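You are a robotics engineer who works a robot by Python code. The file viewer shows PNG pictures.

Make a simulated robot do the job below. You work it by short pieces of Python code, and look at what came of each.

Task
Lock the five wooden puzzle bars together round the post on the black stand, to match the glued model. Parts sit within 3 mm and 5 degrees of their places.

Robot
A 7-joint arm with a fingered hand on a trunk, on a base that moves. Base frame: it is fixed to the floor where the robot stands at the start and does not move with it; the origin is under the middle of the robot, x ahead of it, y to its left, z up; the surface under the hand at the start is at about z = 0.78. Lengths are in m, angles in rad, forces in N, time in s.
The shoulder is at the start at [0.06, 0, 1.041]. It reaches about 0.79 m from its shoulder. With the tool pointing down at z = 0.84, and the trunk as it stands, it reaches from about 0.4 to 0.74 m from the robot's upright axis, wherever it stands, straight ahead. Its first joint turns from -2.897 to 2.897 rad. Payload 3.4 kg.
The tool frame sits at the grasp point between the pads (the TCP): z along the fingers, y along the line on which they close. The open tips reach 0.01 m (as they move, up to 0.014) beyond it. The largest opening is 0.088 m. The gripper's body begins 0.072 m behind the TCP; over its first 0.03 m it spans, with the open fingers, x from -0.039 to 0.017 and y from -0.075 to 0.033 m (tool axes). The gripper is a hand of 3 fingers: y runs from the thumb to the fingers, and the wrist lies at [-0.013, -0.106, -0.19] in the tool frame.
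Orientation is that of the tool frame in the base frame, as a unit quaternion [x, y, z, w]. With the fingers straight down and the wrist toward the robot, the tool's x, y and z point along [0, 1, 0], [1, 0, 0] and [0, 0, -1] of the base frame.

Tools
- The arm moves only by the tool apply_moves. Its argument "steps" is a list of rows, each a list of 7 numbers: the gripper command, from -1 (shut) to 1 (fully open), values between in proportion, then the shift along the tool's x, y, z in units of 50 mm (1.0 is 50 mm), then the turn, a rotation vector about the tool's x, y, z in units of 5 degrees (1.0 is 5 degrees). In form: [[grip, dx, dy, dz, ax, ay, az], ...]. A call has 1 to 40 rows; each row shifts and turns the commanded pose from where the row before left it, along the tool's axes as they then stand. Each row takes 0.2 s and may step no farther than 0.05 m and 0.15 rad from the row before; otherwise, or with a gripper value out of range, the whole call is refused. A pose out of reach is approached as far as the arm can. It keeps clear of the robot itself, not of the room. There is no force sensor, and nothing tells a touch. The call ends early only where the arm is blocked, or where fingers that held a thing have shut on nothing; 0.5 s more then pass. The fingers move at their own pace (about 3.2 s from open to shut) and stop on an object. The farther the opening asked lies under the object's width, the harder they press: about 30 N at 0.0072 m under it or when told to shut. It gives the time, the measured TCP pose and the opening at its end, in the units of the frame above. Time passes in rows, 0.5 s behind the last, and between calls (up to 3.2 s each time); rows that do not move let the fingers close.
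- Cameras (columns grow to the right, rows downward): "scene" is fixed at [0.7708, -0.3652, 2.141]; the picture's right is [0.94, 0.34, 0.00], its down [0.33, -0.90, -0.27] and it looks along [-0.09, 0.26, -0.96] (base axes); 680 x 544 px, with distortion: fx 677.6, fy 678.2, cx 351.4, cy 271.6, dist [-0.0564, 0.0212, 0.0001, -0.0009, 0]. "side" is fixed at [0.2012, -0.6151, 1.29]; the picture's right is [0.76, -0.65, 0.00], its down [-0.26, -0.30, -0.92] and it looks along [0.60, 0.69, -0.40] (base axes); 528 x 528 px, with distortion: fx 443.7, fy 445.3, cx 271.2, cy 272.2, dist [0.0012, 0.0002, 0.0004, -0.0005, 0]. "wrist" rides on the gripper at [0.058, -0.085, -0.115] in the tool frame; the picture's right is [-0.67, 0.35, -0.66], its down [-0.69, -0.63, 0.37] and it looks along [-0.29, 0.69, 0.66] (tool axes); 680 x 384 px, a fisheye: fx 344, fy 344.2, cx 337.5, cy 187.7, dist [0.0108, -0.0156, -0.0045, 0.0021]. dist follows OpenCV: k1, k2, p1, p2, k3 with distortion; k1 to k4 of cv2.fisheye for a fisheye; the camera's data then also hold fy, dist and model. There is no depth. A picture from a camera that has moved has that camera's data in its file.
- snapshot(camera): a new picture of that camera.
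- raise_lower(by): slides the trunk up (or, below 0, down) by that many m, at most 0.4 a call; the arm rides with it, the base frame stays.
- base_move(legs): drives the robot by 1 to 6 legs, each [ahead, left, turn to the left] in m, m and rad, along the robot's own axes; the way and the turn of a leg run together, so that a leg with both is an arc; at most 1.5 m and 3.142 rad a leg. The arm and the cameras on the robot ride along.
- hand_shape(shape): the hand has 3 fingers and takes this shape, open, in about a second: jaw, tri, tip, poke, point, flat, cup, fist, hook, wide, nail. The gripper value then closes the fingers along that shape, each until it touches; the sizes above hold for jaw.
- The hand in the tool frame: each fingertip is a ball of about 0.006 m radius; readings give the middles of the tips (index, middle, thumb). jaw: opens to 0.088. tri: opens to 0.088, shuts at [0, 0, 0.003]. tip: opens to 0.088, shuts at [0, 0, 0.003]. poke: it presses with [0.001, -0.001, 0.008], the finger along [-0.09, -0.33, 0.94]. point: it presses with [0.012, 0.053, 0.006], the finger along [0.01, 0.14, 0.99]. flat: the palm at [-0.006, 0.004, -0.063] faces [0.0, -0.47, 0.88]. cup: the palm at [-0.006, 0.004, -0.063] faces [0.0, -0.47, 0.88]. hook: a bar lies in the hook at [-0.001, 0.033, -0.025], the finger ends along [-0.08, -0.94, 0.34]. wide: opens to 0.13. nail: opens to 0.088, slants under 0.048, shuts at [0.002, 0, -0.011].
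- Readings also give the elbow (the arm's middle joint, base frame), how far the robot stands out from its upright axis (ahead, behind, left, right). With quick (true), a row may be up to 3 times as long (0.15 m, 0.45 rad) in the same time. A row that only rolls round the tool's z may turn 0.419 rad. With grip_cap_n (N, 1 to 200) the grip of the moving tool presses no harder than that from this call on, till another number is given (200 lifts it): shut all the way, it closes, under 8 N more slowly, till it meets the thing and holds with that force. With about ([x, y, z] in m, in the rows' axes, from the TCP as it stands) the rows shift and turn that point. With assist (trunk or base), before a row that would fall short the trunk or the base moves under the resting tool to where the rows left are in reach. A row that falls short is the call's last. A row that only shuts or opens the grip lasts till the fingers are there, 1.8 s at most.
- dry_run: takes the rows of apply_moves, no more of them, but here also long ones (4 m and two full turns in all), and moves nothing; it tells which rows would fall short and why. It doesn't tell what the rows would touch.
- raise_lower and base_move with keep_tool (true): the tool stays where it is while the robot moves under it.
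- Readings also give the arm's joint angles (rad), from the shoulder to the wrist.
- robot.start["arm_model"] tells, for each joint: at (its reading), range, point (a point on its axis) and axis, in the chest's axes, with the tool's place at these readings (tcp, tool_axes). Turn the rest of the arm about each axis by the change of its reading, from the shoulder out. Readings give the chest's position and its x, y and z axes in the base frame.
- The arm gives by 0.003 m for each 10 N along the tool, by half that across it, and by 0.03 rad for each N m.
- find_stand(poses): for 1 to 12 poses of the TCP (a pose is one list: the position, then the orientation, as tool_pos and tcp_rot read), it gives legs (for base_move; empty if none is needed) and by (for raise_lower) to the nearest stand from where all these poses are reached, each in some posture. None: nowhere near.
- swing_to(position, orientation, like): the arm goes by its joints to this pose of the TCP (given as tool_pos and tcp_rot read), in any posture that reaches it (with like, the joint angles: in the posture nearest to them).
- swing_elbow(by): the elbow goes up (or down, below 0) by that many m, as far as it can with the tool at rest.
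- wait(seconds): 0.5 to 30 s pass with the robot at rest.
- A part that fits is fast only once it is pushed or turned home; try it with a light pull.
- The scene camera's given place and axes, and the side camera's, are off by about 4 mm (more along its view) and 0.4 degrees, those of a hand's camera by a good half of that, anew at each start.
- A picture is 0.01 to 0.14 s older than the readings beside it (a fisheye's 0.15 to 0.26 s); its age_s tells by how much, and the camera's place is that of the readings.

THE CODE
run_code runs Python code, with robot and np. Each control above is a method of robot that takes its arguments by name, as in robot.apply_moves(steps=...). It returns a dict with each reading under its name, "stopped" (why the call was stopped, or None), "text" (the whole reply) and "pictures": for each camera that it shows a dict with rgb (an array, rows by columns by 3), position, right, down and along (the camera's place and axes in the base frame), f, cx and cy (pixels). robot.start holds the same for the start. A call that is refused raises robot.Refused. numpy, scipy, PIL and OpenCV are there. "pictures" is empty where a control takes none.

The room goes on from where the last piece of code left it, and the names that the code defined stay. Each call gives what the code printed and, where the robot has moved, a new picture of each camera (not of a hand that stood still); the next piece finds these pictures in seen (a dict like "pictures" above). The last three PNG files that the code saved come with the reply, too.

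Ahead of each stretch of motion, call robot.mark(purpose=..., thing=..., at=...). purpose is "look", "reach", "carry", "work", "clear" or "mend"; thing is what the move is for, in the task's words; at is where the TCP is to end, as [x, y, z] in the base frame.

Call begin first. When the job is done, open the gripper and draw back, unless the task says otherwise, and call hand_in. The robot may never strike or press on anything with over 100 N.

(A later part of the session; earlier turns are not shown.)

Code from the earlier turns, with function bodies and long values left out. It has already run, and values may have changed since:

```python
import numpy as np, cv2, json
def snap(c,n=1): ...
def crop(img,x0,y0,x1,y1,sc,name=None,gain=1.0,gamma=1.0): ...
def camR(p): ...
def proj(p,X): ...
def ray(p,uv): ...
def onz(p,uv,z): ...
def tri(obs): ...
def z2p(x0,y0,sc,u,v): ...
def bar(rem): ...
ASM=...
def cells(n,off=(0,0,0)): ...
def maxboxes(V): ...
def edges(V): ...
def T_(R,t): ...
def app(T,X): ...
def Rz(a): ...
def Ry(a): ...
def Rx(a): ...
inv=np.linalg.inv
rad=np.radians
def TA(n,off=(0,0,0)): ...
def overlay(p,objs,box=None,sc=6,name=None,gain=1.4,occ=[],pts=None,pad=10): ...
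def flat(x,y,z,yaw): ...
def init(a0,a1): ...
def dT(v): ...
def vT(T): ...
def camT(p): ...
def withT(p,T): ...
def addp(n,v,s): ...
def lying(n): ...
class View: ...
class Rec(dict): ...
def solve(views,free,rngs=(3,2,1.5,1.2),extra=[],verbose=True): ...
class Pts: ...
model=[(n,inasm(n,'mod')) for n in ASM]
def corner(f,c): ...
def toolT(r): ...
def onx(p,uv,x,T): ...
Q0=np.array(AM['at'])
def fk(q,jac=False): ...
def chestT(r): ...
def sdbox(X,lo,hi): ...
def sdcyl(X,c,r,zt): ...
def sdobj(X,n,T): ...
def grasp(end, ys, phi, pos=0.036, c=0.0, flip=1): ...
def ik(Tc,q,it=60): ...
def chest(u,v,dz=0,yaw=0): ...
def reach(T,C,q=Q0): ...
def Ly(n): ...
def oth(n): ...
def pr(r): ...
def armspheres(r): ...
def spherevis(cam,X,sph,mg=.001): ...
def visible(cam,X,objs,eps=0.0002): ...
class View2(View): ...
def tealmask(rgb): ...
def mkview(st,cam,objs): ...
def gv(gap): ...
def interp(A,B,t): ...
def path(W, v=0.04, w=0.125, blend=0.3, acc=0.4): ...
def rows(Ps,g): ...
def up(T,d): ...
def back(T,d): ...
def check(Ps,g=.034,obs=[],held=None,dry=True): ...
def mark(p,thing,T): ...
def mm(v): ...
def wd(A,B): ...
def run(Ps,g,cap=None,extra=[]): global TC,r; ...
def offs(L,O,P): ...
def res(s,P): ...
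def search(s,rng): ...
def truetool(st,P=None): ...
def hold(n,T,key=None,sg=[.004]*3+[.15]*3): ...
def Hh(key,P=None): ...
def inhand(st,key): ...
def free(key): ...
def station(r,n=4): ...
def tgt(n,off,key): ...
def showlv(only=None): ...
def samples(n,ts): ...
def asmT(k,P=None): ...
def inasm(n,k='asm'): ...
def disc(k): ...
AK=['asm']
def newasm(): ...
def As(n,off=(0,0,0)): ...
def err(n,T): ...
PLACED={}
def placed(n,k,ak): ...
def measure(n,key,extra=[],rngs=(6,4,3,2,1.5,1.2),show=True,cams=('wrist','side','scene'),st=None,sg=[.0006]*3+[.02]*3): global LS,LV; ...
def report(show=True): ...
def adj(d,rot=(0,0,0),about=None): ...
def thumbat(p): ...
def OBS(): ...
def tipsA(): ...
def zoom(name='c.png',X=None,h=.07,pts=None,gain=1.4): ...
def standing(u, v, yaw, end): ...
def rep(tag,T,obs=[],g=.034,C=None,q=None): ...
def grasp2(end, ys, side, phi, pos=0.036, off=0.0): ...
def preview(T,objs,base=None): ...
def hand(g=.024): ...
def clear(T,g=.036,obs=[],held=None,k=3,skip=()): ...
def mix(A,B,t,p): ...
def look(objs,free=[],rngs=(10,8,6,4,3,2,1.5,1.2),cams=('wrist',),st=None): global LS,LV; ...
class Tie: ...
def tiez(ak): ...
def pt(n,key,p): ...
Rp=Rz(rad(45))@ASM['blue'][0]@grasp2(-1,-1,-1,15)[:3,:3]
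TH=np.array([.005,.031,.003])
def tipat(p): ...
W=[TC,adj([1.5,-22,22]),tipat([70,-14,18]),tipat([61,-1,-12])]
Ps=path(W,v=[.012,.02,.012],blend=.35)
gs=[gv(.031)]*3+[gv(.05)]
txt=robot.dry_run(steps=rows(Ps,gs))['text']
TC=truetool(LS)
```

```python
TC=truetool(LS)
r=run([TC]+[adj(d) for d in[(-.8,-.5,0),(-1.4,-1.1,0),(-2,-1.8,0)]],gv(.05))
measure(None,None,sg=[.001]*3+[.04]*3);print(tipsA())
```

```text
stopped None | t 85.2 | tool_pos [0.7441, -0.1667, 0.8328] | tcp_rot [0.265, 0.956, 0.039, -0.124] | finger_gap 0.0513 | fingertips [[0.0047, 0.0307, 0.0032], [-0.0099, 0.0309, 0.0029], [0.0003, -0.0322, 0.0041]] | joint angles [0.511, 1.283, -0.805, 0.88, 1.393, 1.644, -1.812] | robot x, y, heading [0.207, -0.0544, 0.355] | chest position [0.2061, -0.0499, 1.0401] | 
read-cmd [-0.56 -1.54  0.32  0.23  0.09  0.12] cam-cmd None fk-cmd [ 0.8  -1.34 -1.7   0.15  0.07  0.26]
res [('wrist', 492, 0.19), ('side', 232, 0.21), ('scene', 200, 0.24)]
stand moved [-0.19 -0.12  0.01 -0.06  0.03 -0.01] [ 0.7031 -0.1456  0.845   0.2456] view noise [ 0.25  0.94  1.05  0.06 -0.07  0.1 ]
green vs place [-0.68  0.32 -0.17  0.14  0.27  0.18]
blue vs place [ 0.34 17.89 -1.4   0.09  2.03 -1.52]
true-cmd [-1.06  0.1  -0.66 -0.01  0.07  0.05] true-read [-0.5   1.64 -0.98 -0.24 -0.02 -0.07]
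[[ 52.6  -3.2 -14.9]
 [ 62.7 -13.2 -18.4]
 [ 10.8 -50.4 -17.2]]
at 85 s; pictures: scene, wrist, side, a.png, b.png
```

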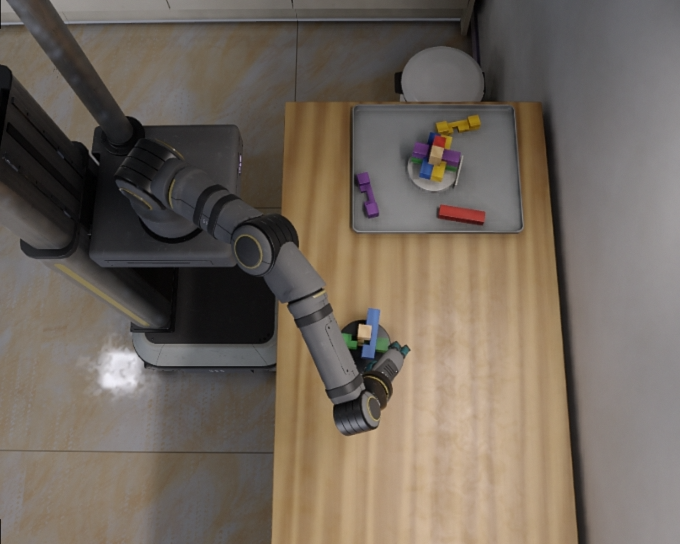

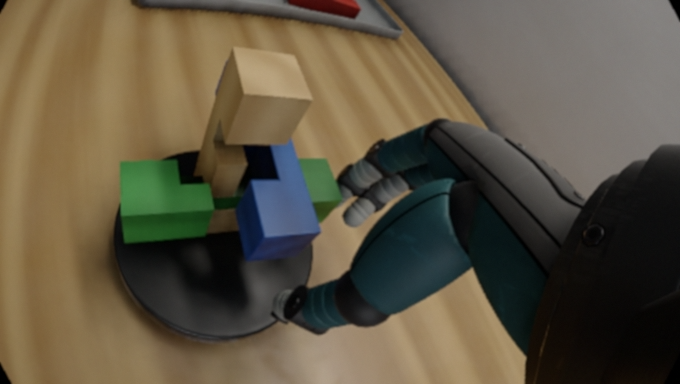

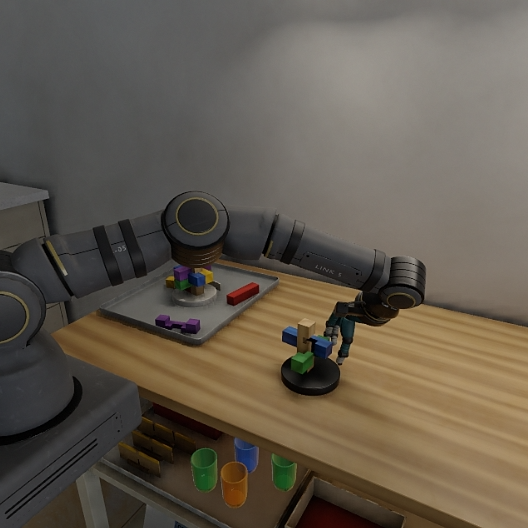

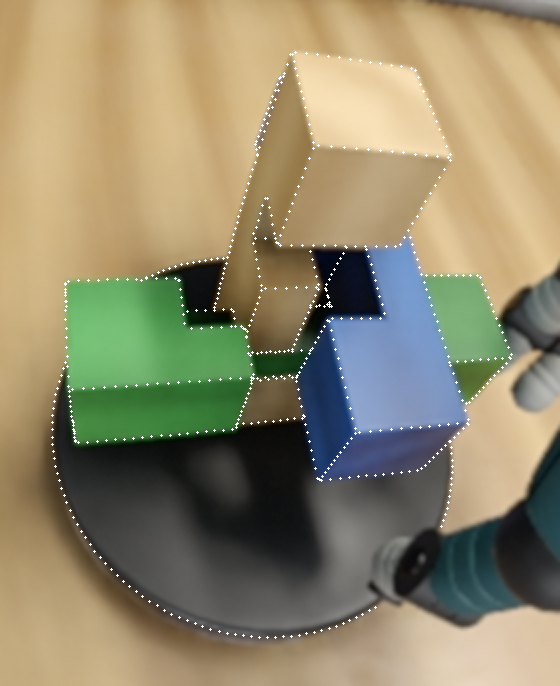

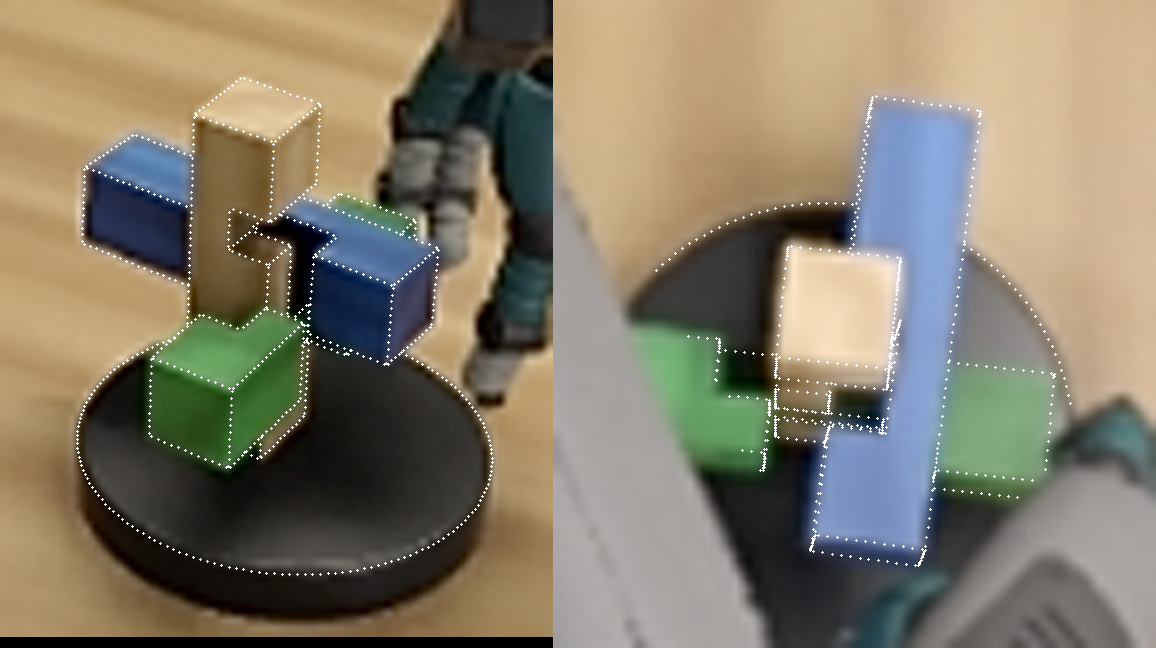

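```python
TC=truetool(LS);Cc=chestT(r);qn=np.array(r['joint angles'])
def tilt(G,a): return G@T_(np.eye(3),[0,0,.003])@dT([0,0,0,rad(a),0,0])@T_(np.eye(3),[0,0,-.003])
for phi in(15,25,35):
  for a in(0,8,12,16):
    G=tilt(grasp(-1,-1,phi,pos=.034,c=.0005),a);rep(f'yellow {phi,a}',Ly('yellow')@G,g=.032,q=Q0)
for phi in(-25,-35,-45):
    G=grasp(1,-1,phi,pos=.036,c=.002);rep(f'yellow far {phi}',Ly('yellow')@G,[('yellow',Ly('yellow'))],g=.034,q=Q0)
for phi in(15,25,35):
  for a in(-8,-12,-16):
    G=tilt(grasp(-1,-1,phi,pos=.034,c=.0005),a);rep(f'yellow {phi,a}',Ly('yellow')@G,g=.032,q=Q0)
```

```text
yellow (15, 0) [(-2, 'model'), (4, 'table'), (24, 'rim')] w [0.7  0.19 0.98] 0.6 [-0.81  1.41 -0.72  0.64  0.02  1.23  2.09]
yellow (15, 8) [(-6, 'model'), (1, 'table'), (29, 'rim')] w [0.71 0.16 0.99] 0.74 [-0.84  1.32 -0.75  0.84  0.17  1.07  1.97]
yellow (15, 12) [(-8, 'model'), (0, 'table'), (29, 'card')] w [0.71 0.15 1.  ] 0.78 [-0.84  1.28 -0.74  0.91  0.24  1.    1.9 ]
yellow (15, 16) [(-11, 'model'), (-2, 'table'), (27, 'card')] w [0.71 0.13 1.  ] 0.82 [-0.83  1.24 -0.72  0.96  0.29  0.95  1.84]
yellow (25, 0) [(-4, 'model'), (3, 'table'), (24, 'rim')] w [0.67 0.18 0.97] 0.66 [-1.04  1.4  -0.96  0.97  0.22  0.96  2.15]
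yellow (25, 8) [(-8, 'model'), (0, 'table'), (29, 'rim')] w [0.67 0.16 0.98] 0.74 [-1.05  1.32 -0.96  1.12  0.36  0.81  1.99]
yellow (25, 12) [(-12, 'model'), (-1, 'table'), (30, 'rim')] w [0.67 0.14 0.98] 0.78 [-1.04  1.28 -0.93  1.18  0.42  0.74  1.9 ]
yellow (25, 16) [(-16, 'model'), (-2, 'table'), (29, 'card')] w [0.68 0.13 0.99] 0.83 [-1.02  1.23 -0.9   1.23  0.48  0.69  1.81]
yellow (35, 0) [(-6, 'model'), (2, 'table'), (24, 'rim')] w [0.65 0.18 0.95] 0.58 [-1.21  1.48 -1.13  1.17  0.38  0.77  2.22]
yellow (35, 8) [(-11, 'model'), (-1, 'table'), (29, 'rim')] w [0.64 0.15 0.96] 0.66 [-1.22  1.4  -1.1   1.31  0.54  0.61  2.02]
yellow (35, 12) [(-13, 'model'), (-2, 'table'), (30, 'rim')] w [0.64 0.14 0.96] 0.71 [-1.2   1.34 -1.06  1.37  0.61  0.54  1.9 ]
yellow (35, 16) [(-15, 'model'), (-3, 'table'), (31, 'card')] w [0.65 0.12 0.97] 0.78 [-1.17  1.28 -1.01  1.41  0.68  0.46  1.78]
yellow far -25 [(4, 'yellow'), (5, 'table'), (13, 'rim')] w [0.74 0.2  0.97] -0.027 [-0.69  1.41 -0.45  0.57 -0.32  1.11  2.28]
yellow far -35 [(3, 'table'), (4, 'yellow'), (13, 'rim')] w [0.71 0.19 0.95] -0.002 [-0.66  1.62 -0.67  0.25 -0.2   1.14  2.39]
yellow far -45 [(2, 'table'), (4, 'yellow'), (12, 'rim')] w [0.69 0.19 0.93] 0.45 [-0.94  1.61 -1.11  0.71  0.19  0.84  2.5 ]
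yellow (15, -8) [(0, 'model'), (4, 'table'), (20, 'rim')] w [0.7  0.22 0.96] -0.004 [-0.72  1.56 -0.6   0.32 -0.2   1.45  2.17]
yellow (15, -12) [(1, 'model'), (3, 'table'), (19, 'rim')] w [0.7  0.23 0.96] -0.019 [-0.7   1.64 -0.6   0.17 -0.24  1.56  2.18]
yellow (15, -16) [(1, 'table'), (2, 'model'), (17, 'rim')] w [0.7  0.24 0.95] -0.025 [-0.67  1.72 -0.43  0.03 -0.46  1.66  2.18]
yellow (25, -8) [(-1, 'model'), (4, 'table'), (21, 'rim')] w [0.67 0.21 0.95] 0.58 [-0.97  1.48 -0.91  0.76  0.05  1.15  2.28]
yellow (25, -12) [(0, 'model'), (3, 'table'), (19, 'rim')] w [0.68 0.22 0.94] 0.53 [-0.91  1.53 -0.85  0.6  -0.07  1.28  2.34]
yellow (25, -16) [(1, 'model'), (2, 'table'), (17, 'rim')] w [0.68 0.24 0.93] -0.001 [-0.76  1.66 -0.71  0.24 -0.25  1.49  2.37]
yellow (35, -8) [(-2, 'model'), (4, 'table'), (21, 'rim')] w [0.65 0.21 0.94] 0.53 [-1.15  1.53 -1.1   0.98  0.21  0.97  2.39]
yellow (35, -12) [(0, 'model'), (4, 'table'), (19, 'rim')] w [0.65 0.22 0.93] 0.5 [-1.1   1.56 -1.07  0.86  0.11  1.08  2.46]
yellow (35, -16) [(2, 'model'), (2, 'table'), (17, 'rim')] w [0.66 0.23 0.92] 0.47 [-1.02  1.59 -1.    0.7  -0.01  1.21  2.52]
at 85 s; pictures: none, as the robot has not moved
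```

```python
rest=[(n,Ly(n)) for n in('purple','red')]
G1=grasp(1,-1,-44,pos=.031,c=.002);Tg=Ly('yellow')@G1;q=rep('pick',Tg,[('yellow',Ly('yellow'))],q=Q0)
G2=grasp2(-1,1,1,60,.041)
for u,v in[(.66,-.24),(.72,-.25),(.58,-.23)]:
  for yaw in(60,75,90):
    Tb=standing(u,v,yaw,-1);q1=rep(f'{u,v,yaw} G1',Tb@G1,rest+OBS(),q=q);rep('      G2',Tb@G2,rest+OBS(),q=q1)
W=[TC,adj([9,-2,2]),adj([22,-10,45]),mix(TC,Tg,.25,[.77,-.30,.97]),mix(TC,Tg,.95,[.80,.09,.96]),back(up(Tg,.012),.03)]
Ps=path(W,v=[.008,.025,.04,.045,.035],blend=.45);check(Ps,.05,rest+OBS()+[('yellow',Ly('yellow'))])
```

```text
pick [(3, 'table'), (4, 'yellow'), (13, 'rim')] w [0.69 0.19 0.93] 0.46 [-0.97  1.6  -1.12  0.75  0.22  0.83  2.47]
(0.66, -0.24, 60) G1 [(6, 'table'), (15, 'purple'), (43, 'rim')] w [ 0.63 -0.07  0.94] 0.78 [-0.78  1.06 -0.8   1.79 -0.6   0.57  1.08]
      G2 [(53, 'blue'), (79, 'table'), (88, 'post')] w [ 0.53 -0.29  1.04] 0.44 [-0.14  0.48 -0.72  2.13 -1.53 -0.9   0.18]
(0.66, -0.24, 75) G1 [(6, 'table'), (15, 'purple'), (27, 'rim')] w [ 0.59 -0.08  0.94] 0.58 [-1.    1.17 -1.    1.99 -0.51  0.19  0.97]
      G2 [(49, 'blue'), (79, 'table'), (81, 'post')] w [ 0.55 -0.32  1.04] 0.58 [-0.02  0.56 -0.67  1.99 -1.71 -1.11  0.11]
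(0.66, -0.24, 90) G1 [(6, 'table'), (30, 'rim'), (43, 'purple')] w [ 0.55 -0.11  0.94] 0.41 [-1.06  1.2  -1.06  2.16  0.07 -0.18  0.27]
      G2 [(47, 'blue'), (64, 'post'), (79, 'table')] w [ 0.57 -0.35  1.04] 0.72 [ 0.08  0.65 -0.62  1.82 -1.86 -1.29  0.03]
(0.72, -0.25, 60) G1 [(6, 'table'), (38, 'model'), (48, 'rim')] w [ 0.69 -0.08  0.94] 0.93 [-0.56  1.13 -0.68  1.47 -0.62  0.69  0.98]
      G2 [(68, 'blue'), (79, 'table'), (85, 'post')] w [ 0.59 -0.3   1.04] 0.7 [-0.12  0.66 -0.7   1.86 -1.52 -0.94  0.33]
(0.72, -0.25, 75) G1 [(6, 'table'), (21, 'purple'), (41, 'rim')] w [ 0.65 -0.09  0.94] 0.86 [-0.75  1.15 -0.87  1.71 -0.66  0.32  0.98]
      G2 [(55, 'post'), (69, 'blue'), (79, 'table')] w [ 0.61 -0.33  1.04] 0.85 [ 0.    0.73 -0.65  1.71 -1.68 -1.14  0.25]
(0.72, -0.25, 90) G1 [(6, 'table'), (15, 'purple'), (30, 'rim')] w [ 0.61 -0.12  0.94] 0.67 [-0.89  1.24 -1.04  1.9  -0.17 -0.08  0.46]
      G2 [(38, 'post'), (69, 'blue'), (79, 'table')] w [ 0.63 -0.36  1.04] 0.67 [ 0.11  0.83 -0.6   1.52 -1.82 -1.34  0.18]
(0.58, -0.23, 60) G1 [(6, 'table'), (30, 'rim'), (38, 'purple')] w [ 0.55 -0.06  0.94] 0.43 [-1.07  1.04 -0.93  2.14 -0.52  0.43  1.15]
      G2 [(77, 'blue'), (79, 'table'), (87, 'rim')] w [ 0.45 -0.28  1.04] 0.14 [-0.16  0.25 -0.81  2.43 -1.59 -0.86  0.01]
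(0.58, -0.23, 75) G1 [(6, 'table'), (42, 'rim'), (65, 'purple')] w [ 0.51 -0.07  0.94] 0.25 [-1.28  1.2  -1.07  2.31 -0.27  0.07  0.88]
      G2 [(72, 'blue'), (79, 'table'), (88, 'rim')] w [ 0.47 -0.31  1.04] 0.27 [-0.04  0.36 -0.76  2.29 -1.78 -1.07 -0.05]
(0.58, -0.23, 90) G1 [(6, 'table'), (43, 'rim'), (64, 'purple')] w [ 0.47 -0.1   0.94] 0.1 [-1.26  1.12 -1.03  2.46  0.33 -0.3   0.1 ]
      G2 [(68, 'blue'), (79, 'table'), (90, 'post')] w [ 0.49 -0.34  1.04] 0.42 [ 0.05  0.46 -0.71  2.14 -1.94 -1.25 -0.13]
24 rows; clearance -1gr 2gr 9gr 20bl 29bl 44po 63po 88po 114po 133bl 155bl 167ri 152mo 123mo 92mo 68mo 55mo 54mo 55mo 53mo 43mo 28mo 19mo 6mo 8mo
every row is in reach
fingertips at the last pose, as now bent (base frame): [[0.758, 0.363, 0.836], [0.749, 0.357, 0.825], [0.721, 0.414, 0.832]]
at 85 s; pictures: scene, wrist, side
```

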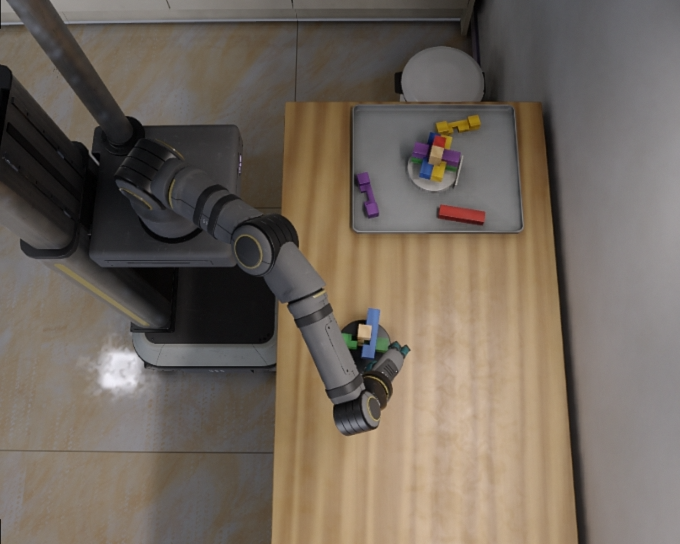

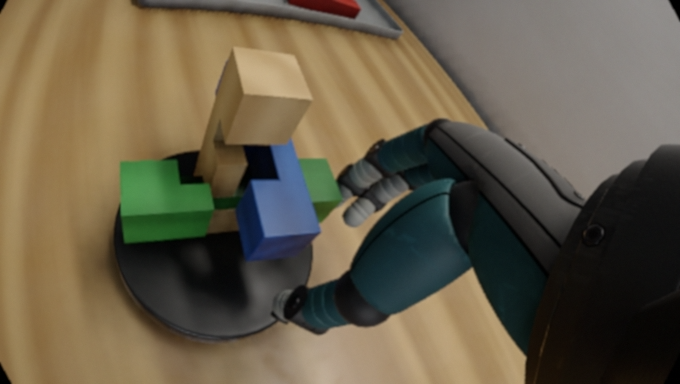

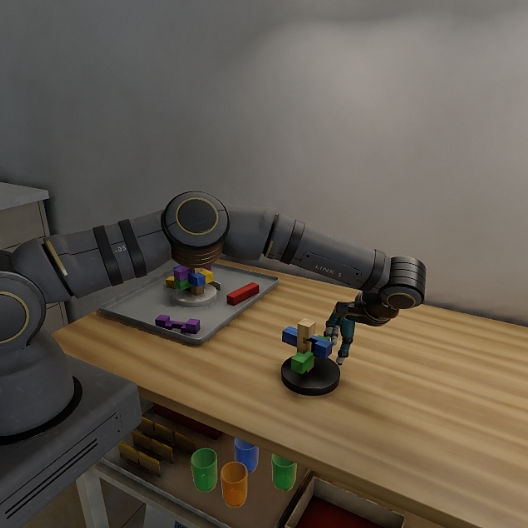

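```python
W=[TC,adj([9,-2,2]),adj([22,-10,45]),mix(TC,Tg,.25,[.77,-.30,.96]),mix(TC,Tg,.95,[.82,.135,.95]),up(Tg,.028)]
Ps=path(W,v=[.008,.025,.04,.045,.03],blend=.45);ob=rest+OBS()+[('yellow',Ly('yellow'))];check(Ps,.036,ob,dry=False)
gs=[gv(.05)]*6+[gv(.034)]
def ok(Ps,gs,g,ob,held=None,i0=2,m=6):
    txt=robot.dry_run(steps=rows(Ps,gs))['text'];c=min(clear(T,g,ob,held,k=1)[0][0] for T in Ps[i0:]);print(txt.split('\n')[0],'min clearance',c)
    if 'every row' not in txt: print(txt)
    return 'every row' in txt and c>=m
if ok(Ps,gs,.036,ob,i0=6,m=10):
    mark('reach','yellow puzzle bar',Tg)
    r=run(Ps,gs)
    look([(n,lying(n)) for n in('yellow','red')]+model)
    print('tips in bar',app(inv(Ly('yellow'))@truetool(LS),r['fingertips']))
```

```text
24 rows; clearance -6gr -3gr 4gr 17gr 31bl 49po 70po 94po 118bl 139bl 158po 154ri 130mo 97mo 67mo 49mo 47mo 51mo 58mo 63mo 61mo 49mo 31mo 20ye 11ye
every row is in reach min clearance 11
stopped None | t 90.4 | tool_pos [0.7543, 0.4005, 0.8288] | tcp_rot [0.891, 0.258, 0.36, -0.103] | finger_gap 0.0328 | fingertips [[0.0051, 0.0224, 0.003], [-0.0094, 0.0232, 0.0027], [0.0003, -0.0242, 0.0028]] | joint angles [-0.784, 1.309, -0.431, 0.831, 2.459, -0.881, -0.384] | robot x, y, heading [0.207, -0.0544, 0.355] | chest position [0.2066, -0.0486, 1.0406] | 
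read-cmd [-2.26  1.02 -1.04 -0.13 -0.04  0.05] cam-cmd None fk-cmd [-0.86  0.75  0.22 -0.03 -0.05  0.11]
res [('wrist', 344, 0.25)]
noise [ 0.7   0.22 -2.41  0.06 -0.11 -0.02] true-cmd [-3.22  1.74  1.2  -0.13  0.15  0.07] true-read [-0.95  0.72  2.24 -0.    0.18  0.02] []
tips in bar [[ 0.034  -0.0192  0.0358]
 [ 0.0233 -0.02    0.026 ]
 [ 0.0303  0.0274  0.0326]]
at 90 s; pictures: scene, wrist, side, a.png
```

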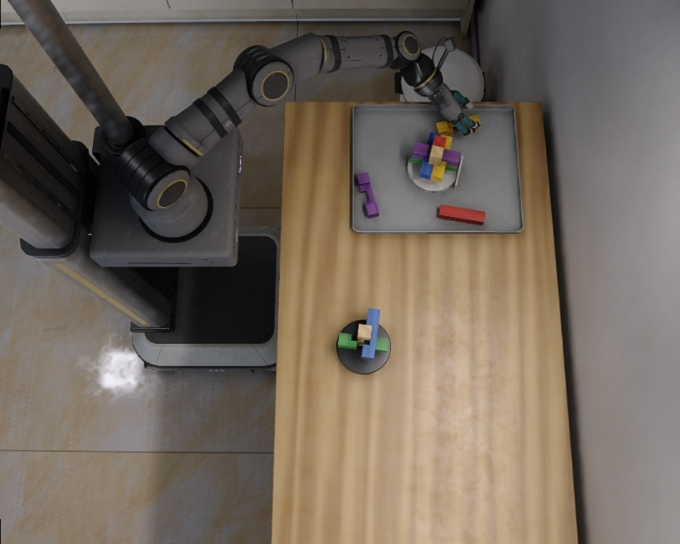

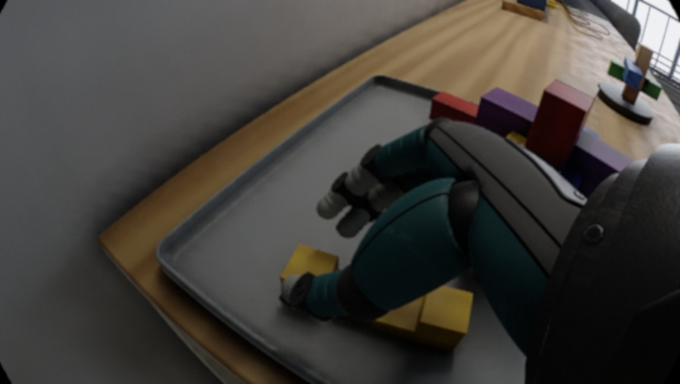

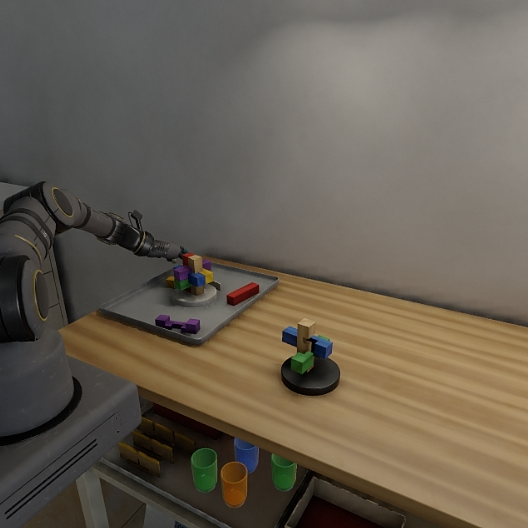

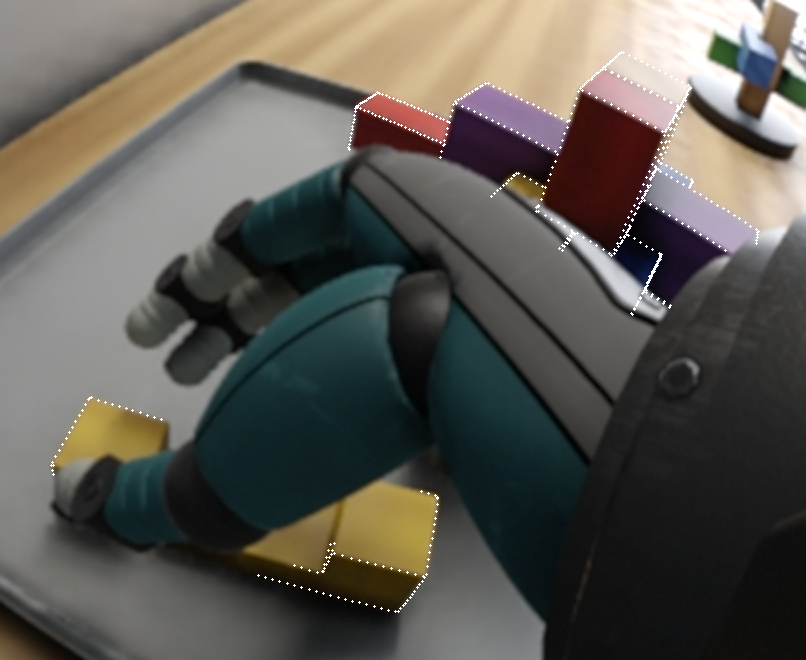

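```python
TOFF=T_(np.eye(3),[0,-.0012,0])
TC=truetool(LS);G1=grasp(1,-1,-44,pos=.032,c=.002)@TOFF;Tg=Ly('yellow')@G1
Ps=path([TC,up(Tg,.02),Tg],v=.012);check(Ps,.034,ob,dry=False)
r=run(Ps,gv(.034),cap=15,extra=[[-1,0,0,0,0,0,0]])
hk=hold('yellow',inv(G1))
look(lambda st:[('red',lying('red'))]+model+[('yellow',inhand(st,hk))],[hk],rngs=(6,4,3,2,1.5,1.2),cams=('wrist','scene'))
print('tips in bar',app(inv(Hh(hk)),r['fingertips']))
TC=truetool(LS)
Tb=standing(.72,-.245,62,-1);Ts=Tb@inv(Hh(hk))
W=[TC,up(TC,[-.008,.008,.125]),mix(TC,Ts,.65,[.76,-.17,.96]),up(Ts,.05),up(Ts,.014)]
Ps=path(W,v=[.025,.035,.03,.015],w=.11,blend=.45);check(Ps,.022,rest+OBS(),held=('yellow',Hh(hk)))
```

```text
5 rows; clearance 10ye 8ye 4ye 4ye 4ye 3ta
stopped None | t 94.0 | tool_pos [0.7559, 0.3987, 0.8013] | tcp_rot [0.89, 0.258, 0.36, -0.104] | finger_gap 0.0183 | fingertips [[0.0059, 0.0149, 0.0028], [-0.0091, 0.0146, 0.0025], [0.0001, -0.016, 0.0021]] | joint angles [-0.759, 1.393, -0.419, 0.763, 2.447, -0.874, -0.356] | robot x, y, heading [0.207, -0.0544, 0.355] | chest position [0.2066, -0.0486, 1.0406] | 
read-cmd [-0.87 -2.33 -0.54 -0.01 -0.05  0.12] cam-cmd None fk-cmd [ 2.25 -2.72 -0.62  0.04  0.04  0.13]
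res [('wrist', 477, 0.27), ('scene', 404, 0.17)]
noise [ 1.29 -0.21  1.74  0.02  0.06  0.08] true-cmd [ 1.27 -0.45 -1.49  0.04  0.    0.07] true-read [ 2.14  1.88 -0.95  0.05  0.05 -0.04] [('h48', array([-0.94,  0.17,  1.56,  0.98, -0.08,  1.45]))]
tips in bar [[ 0.0378 -0.0147  0.0059]
 [ 0.0268 -0.0143 -0.0043]
 [ 0.0339  0.0162  0.0019]]
24 rows; clearance 0ta 9ta 25mo 32mo 34mo 39mo 29mo 31mo 33mo 36mo 39mo 43mo 57mo 75mo 94mo 111mo 99mo 84mo 66mo 53mo 50mo 42mo 31ta 20ta 14ta
every row is in reach
fingertips at the last pose, as now bent (base frame): [[0.776, 0.019, 0.804], [0.775, 0.009, 0.815], [0.745, 0.02, 0.808]]
at 94 s; pictures: scene, wrist, side, a.png, b.png
```

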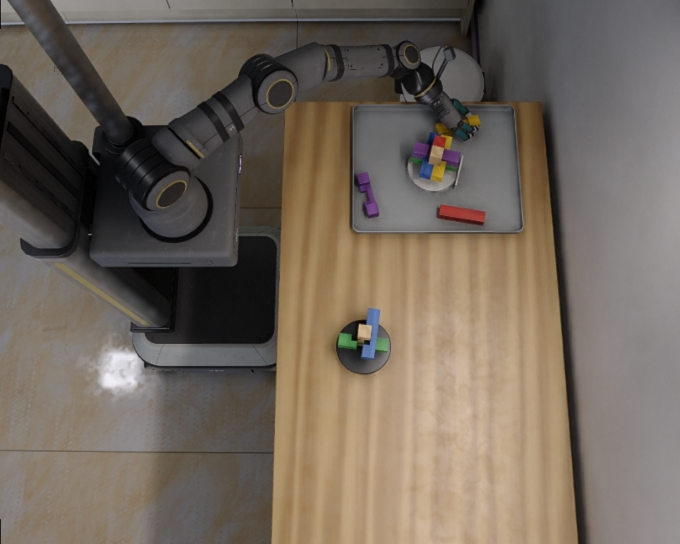

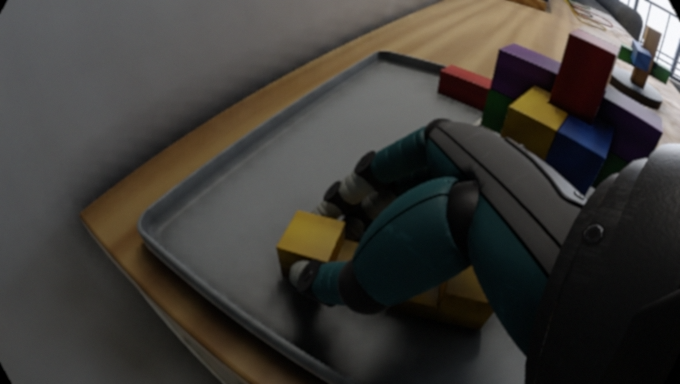

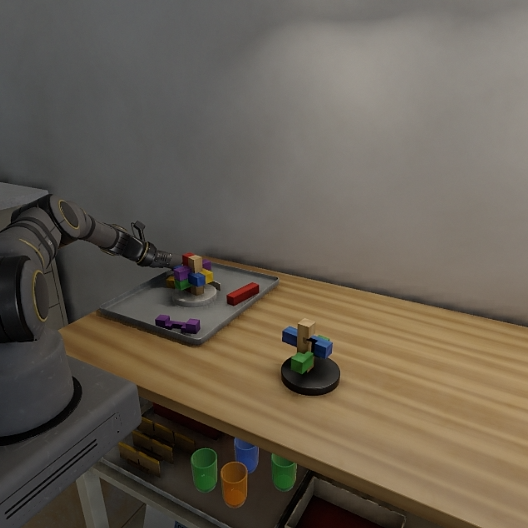

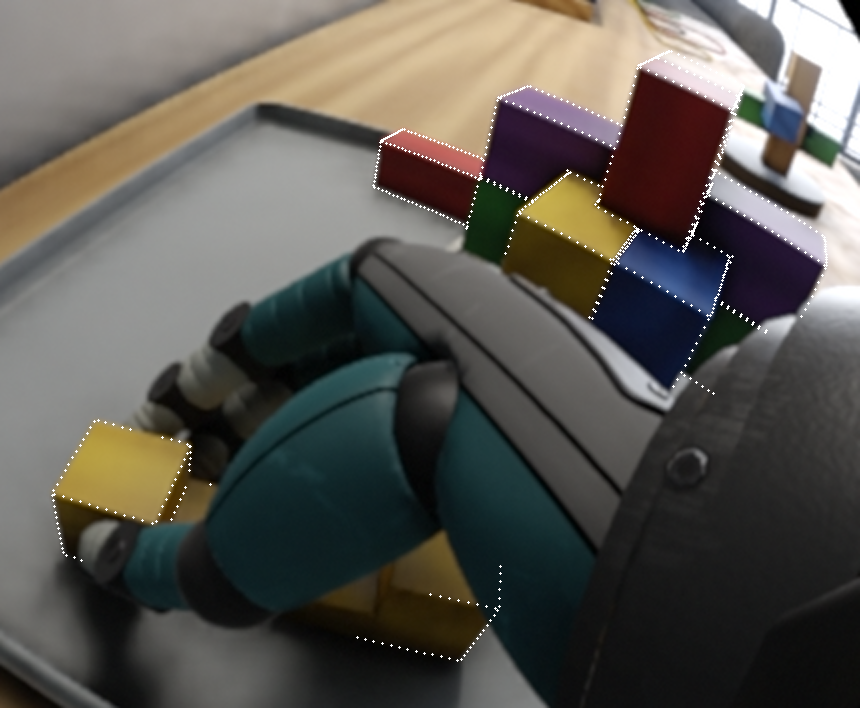

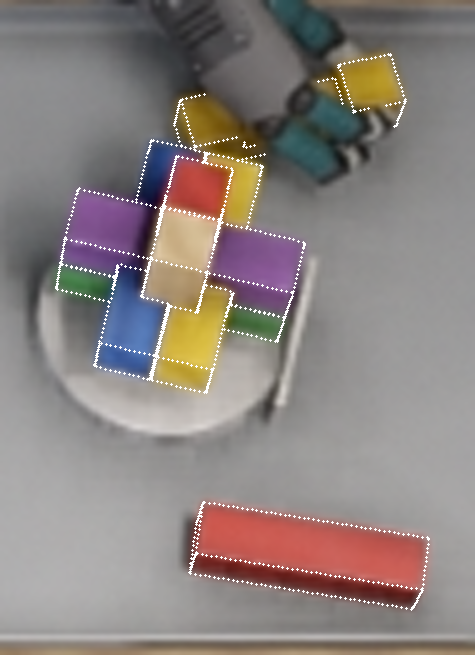

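```python
W=[TC,up(TC,[-.008,.008,.14]),mix(TC,Ts,.65,[.76,-.17,.965]),up(Ts,.05),up(Ts,.014)]
Ps=path(W,v=[.025,.035,.03,.015],w=.11,blend=.45)
if ok(Ps,-1,.022,rest+OBS(),('yellow',Hh(hk))):
    mark('carry','yellow puzzle bar',Ts)
    r=run(Ps,-1)
    hk=hold('yellow',Hh(hk))
    look(lambda st:[('yellow',inhand(st,hk))],[hk],rngs=(10,8,6,4,3,2,1.5,1.2),cams=('wrist','side','scene'))
    print(wd(truetool(LS)@Hh(hk),Tb));print('tips in bar',app(inv(Hh(hk)),r['fingertips']))
```

```text
every row is in reach min clearance 14
stopped None | t 99.5 | tool_pos [0.7606, 0.0192, 0.8105] | tcp_rot [0.692, 0.605, -0.285, 0.27] | finger_gap 0.0176 | fingertips [[0.0059, 0.0149, 0.0028], [-0.0091, 0.0146, 0.0025], [0.0013, -0.0159, 0.0022]] | joint angles [-0.363, 0.967, -0.368, 1.552, 2.053, -0.796, -1.911] | robot x, y, heading [0.207, -0.0544, 0.355] | chest position [0.2057, -0.0494, 1.0409] | 
read-cmd [ 0.08 -3.07 -0.3  -0.16 -0.19 -0.15] cam-cmd None fk-cmd [ 0.88 -3.95 -0.92 -0.25 -0.03 -0.2 ]
res [('wrist', 91, 0.27), ('side', 79, 0.16), ('scene', 70, 0.21)]
noise [-0.44  1.6  -1.04  0.01  0.01 -0.02] true-cmd [ 0.44 -3.21 -0.45 -0.18 -0.14 -0.36] true-read [ 0.36 -0.14 -0.15 -0.02  0.05 -0.21] [('h49', array([ 0.44,  1.49,  0.39, -1.32,  0.31, -2.6 ]))]
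[-1.08 -2.51 13.11 -0.85 -2.68  0.96]
tips in bar [[ 0.038  -0.0146  0.0054]
 [ 0.027  -0.0145 -0.0049]
 [ 0.0337  0.0161  0.0028]]
at 99 s; pictures: scene, wrist, side, a.png, b.png
```

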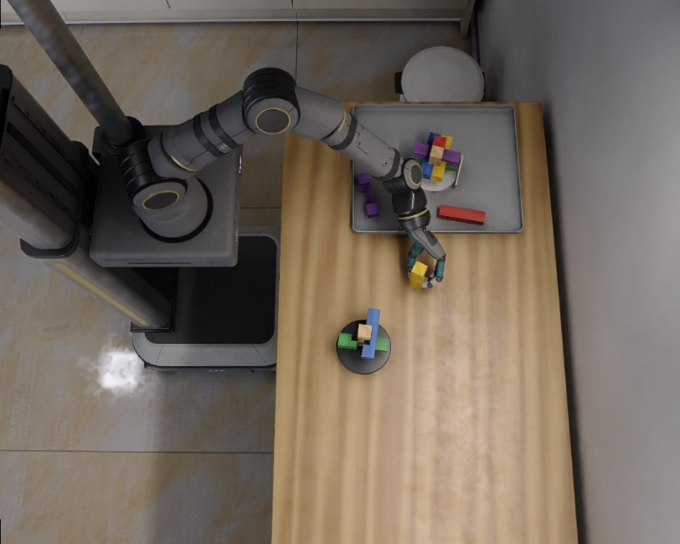

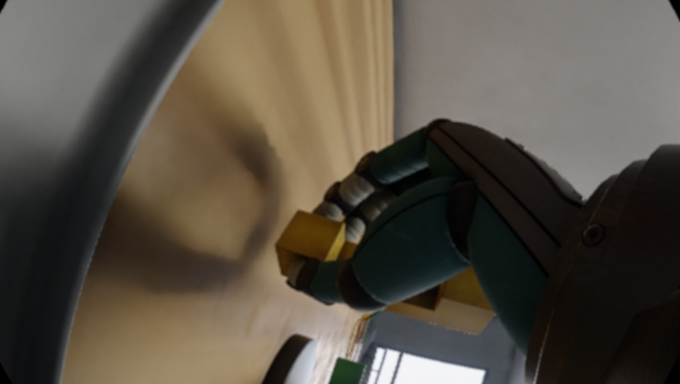

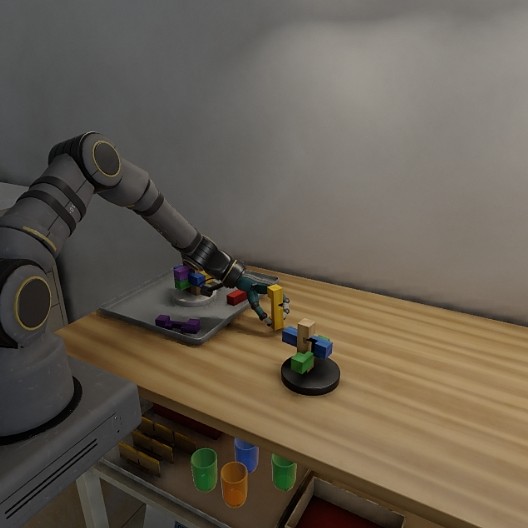

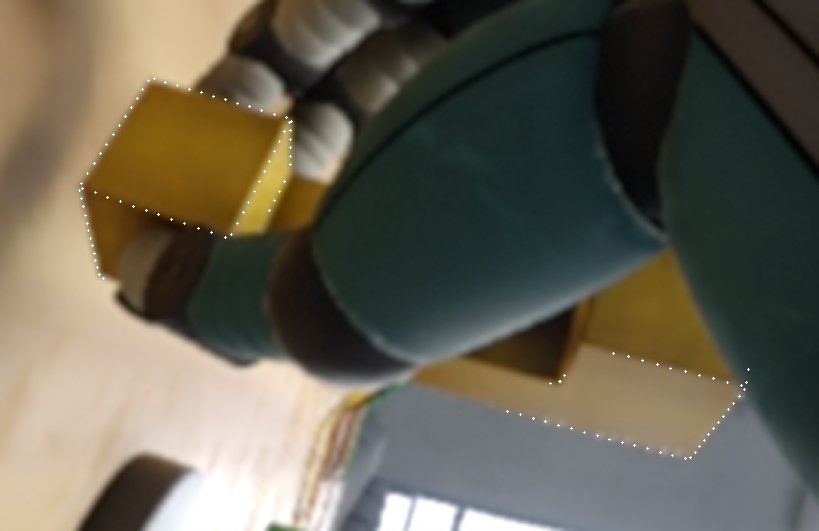

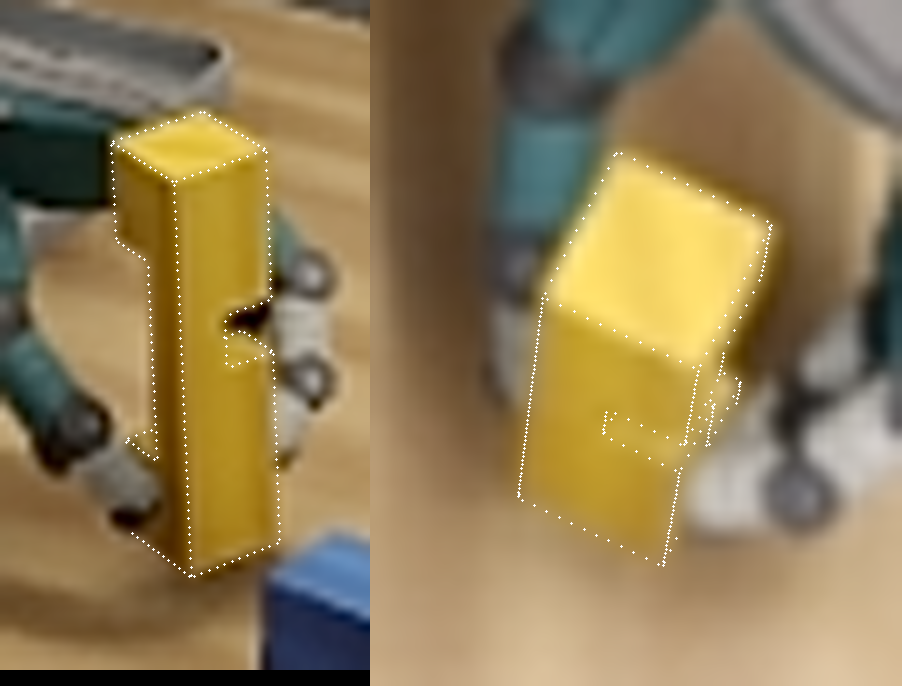

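```python
TC=truetool(LS);Tb=up(Tb,[-.001,-.002,-.0003]);Ts=up(Tb@inv(Hh(hk)),-.0002)
Ps=path([TC,up(Ts,.005),Ts],v=[.006,.003],w=.05)
r=run(Ps+[Ts],-1,extra=[[gv(.042),0,0,0,0,0,0]])
bk=hold('yellow',Tb,sg=[.003]*3+[.1,.01,.01])
look([('yellow',free(bk))],[bk],rngs=(8,6,4,3,2,1.5,1.2),cams=('wrist','side','scene'))
print(wd(Hh(bk),Tb))
TC=truetool(LS)
for phi,pos,off in[(60,.041,0),(60,.041,.002),(65,.0415,.001),(70,.042,.001)]:
    G2=grasp2(-1,1,1,phi,pos,off);print(phi,pos,app(G2,r['fingertips']).round(4).tolist(),clear(As('yellow',[0,.0003,-.001])@G2,.022,OBS()),reach(As('yellow',[-.02,0,.02])@G2,chestT(r))[0])
```

```text
stopped None | t 101.9 | tool_pos [0.7594, 0.0197, 0.7972] | tcp_rot [0.691, 0.611, -0.297, 0.248] | finger_gap 0.0398 | fingertips [[0.0056, 0.0267, 0.0029], [-0.0089, 0.0274, 0.0028], [-0.0001, -0.0285, 0.0028]] | joint angles [-0.321, 0.991, -0.326, 1.508, 2.093, -0.803, -1.969] | robot x, y, heading [0.207, -0.0544, 0.355] | chest position [0.2057, -0.0494, 1.0409] | 
read-cmd [-0.22 -0.33  0.47  0.27 -0.04  0.61] cam-cmd None fk-cmd [ 1.22  1.11  0.84  0.33 -0.02  0.6 ]
res [('wrist', 94, 0.26), ('side', 83, 0.11), ('scene', 82, 0.23)]
noise [-1.16 -1.37  0.44  0.01  0.02 -0.02] true-cmd [ 0.02  0.45  0.29  0.32 -0.09  0.4 ] true-read [ 0.25  0.78 -0.18  0.05 -0.05 -0.22] [('h50', array([-0.12,  0.36,  0.58, -1.21,  0.18, -0.27]))]
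[-0.28  0.63  0.12 -0.21 -0.24  1.21]
60 0.041 [[-0.0375, 0.0062, 0.0267], [-0.0449, -0.0063, 0.0274], [-0.0405, 0.0013, -0.0285]] [(1, 'blue'), (22, 'green'), (31, 'post')] 0.04
60 0.041 [[-0.0375, 0.0082, 0.0267], [-0.0449, -0.0043, 0.0274], [-0.0405, 0.0033, -0.0285]] [(1, 'blue'), (22, 'green'), (31, 'post')] 0.04
65 0.0415 [[-0.0386, 0.0075, 0.0267], [-0.0448, -0.0056, 0.0274], [-0.0411, 0.0024, -0.0285]] [(2, 'blue'), (23, 'green'), (32, 'post')] -0.001
70 0.042 [[-0.0397, 0.0077, 0.0267], [-0.0447, -0.0059, 0.0274], [-0.0417, 0.0024, -0.0285]] [(3, 'blue'), (24, 'green'), (33, 'post')] -0.01
at 102 s; pictures: scene, wrist, side, a.png, b.png
```

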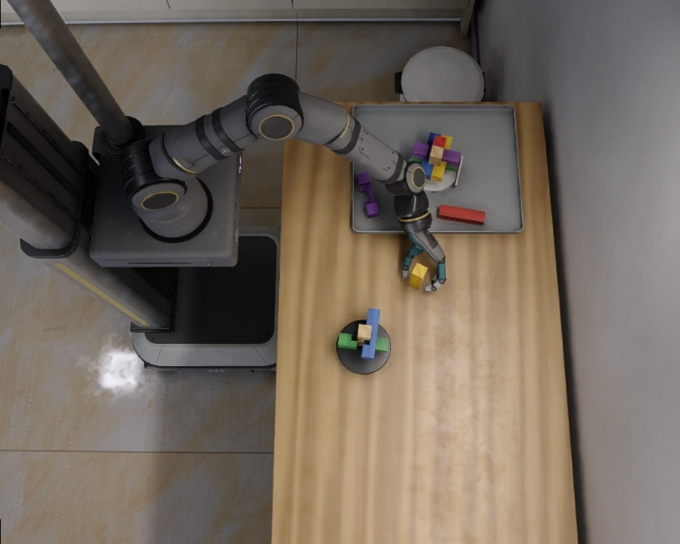

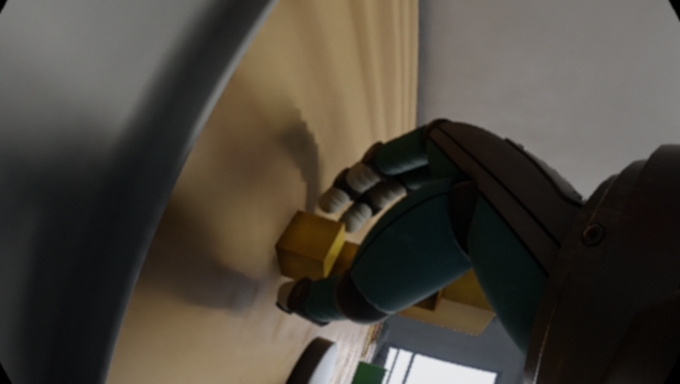

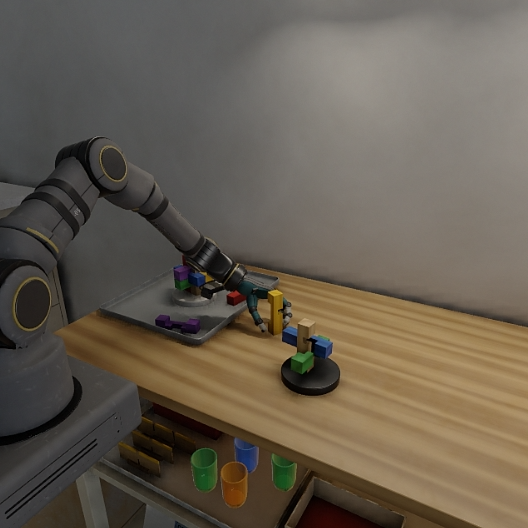

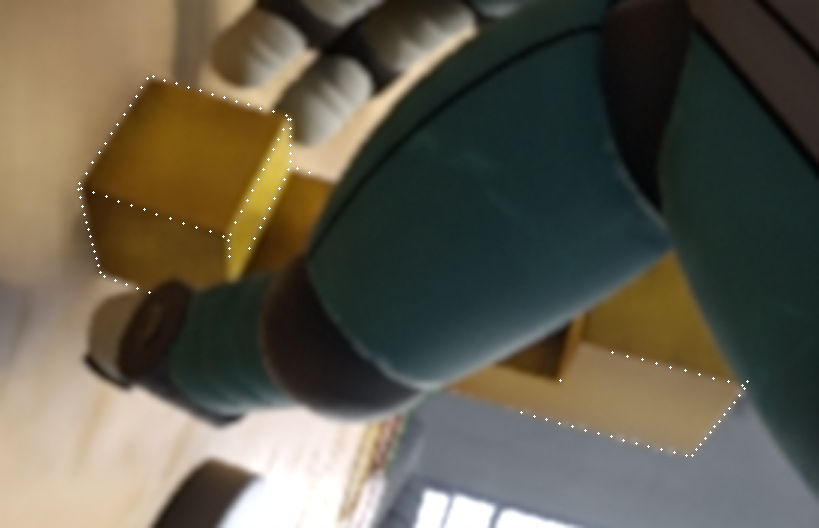

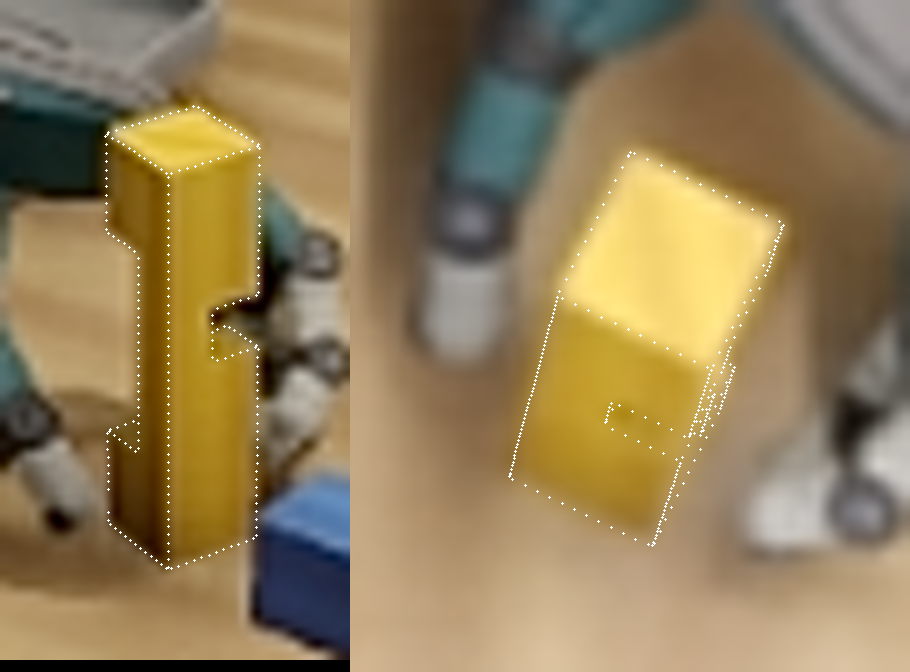

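```python
G2=grasp2(-1,1,1,62,.0403,.001)@TOFF;Tg=Hh(bk)@G2;ob=rest+OBS()+[('yellow',Hh(bk))]
cdir=Hh(bk)[:3,2]
W=[TC,back(TC,.045),up(interp(TC,Tg,.25),cdir*.04+[0,0,.085]),up(Tg,.032),up(Tg,.016)]
Ps=path(W,v=[.02,.03,.025,.012],blend=.45);check(Ps,.04,ob,dry=False)
if ok(Ps,gv(.04),.04,ob):
    mark('reach','yellow puzzle bar',Tg)
    r=run(Ps,gv(.042))
    look([('yellow',free(bk))],[],rngs=(8,6,4,3,2,1.5,1.2),cams=('wrist','side','scene'))
    print('tips in bar',app(inv(Hh(bk))@truetool(LS),r['fingertips']))
```

```text
18 rows; clearance 3ta 7ye 10ye 18mo 18ye 17ye 17ye 18ye 19ye 19ye 19ye 19ye 18ye 18ye 19ye 20ye 18ye 10ye 7ye
every row is in reach min clearance 7
stopped None | t 106.5 | tool_pos [0.7543, 0.0152, 0.8862] | tcp_rot [0.054, 0.968, -0.017, 0.244] | finger_gap 0.0398 | fingertips [[0.0056, 0.0267, 0.0029], [-0.0089, 0.0274, 0.0028], [-0.0001, -0.0285, 0.0028]] | joint angles [1.049, 0.63, 0.695, 1.822, 0.654, 0.487, -2.347] | robot x, y, heading [0.207, -0.0544, 0.355] | chest position [0.2044, -0.0507, 1.0407] | 
read-cmd [-0.71 -1.5  -0.6  -0.2  -0.03  0.11] cam-cmd None fk-cmd [-1.07 -1.13 -0.4  -0.03  0.1   0.13]
res [('wrist', 199, 0.23), ('side', 73, 0.12), ('scene', 69, 0.35)]
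noise [-0.73 -0.16 -0.44  0.1  -0.21 -0.16] true-cmd [-0.18 -0.78  1.04 -0.2  -0.2   0.08] true-read [ 0.52  0.73  1.64 -0.   -0.17 -0.04] []
tips in bar [[-0.054   0.0073  0.0246]
 [-0.0609 -0.0054  0.0254]
 [-0.057   0.0023 -0.0306]]
at 106 s; pictures: scene, wrist, side, a.png, b.png
```

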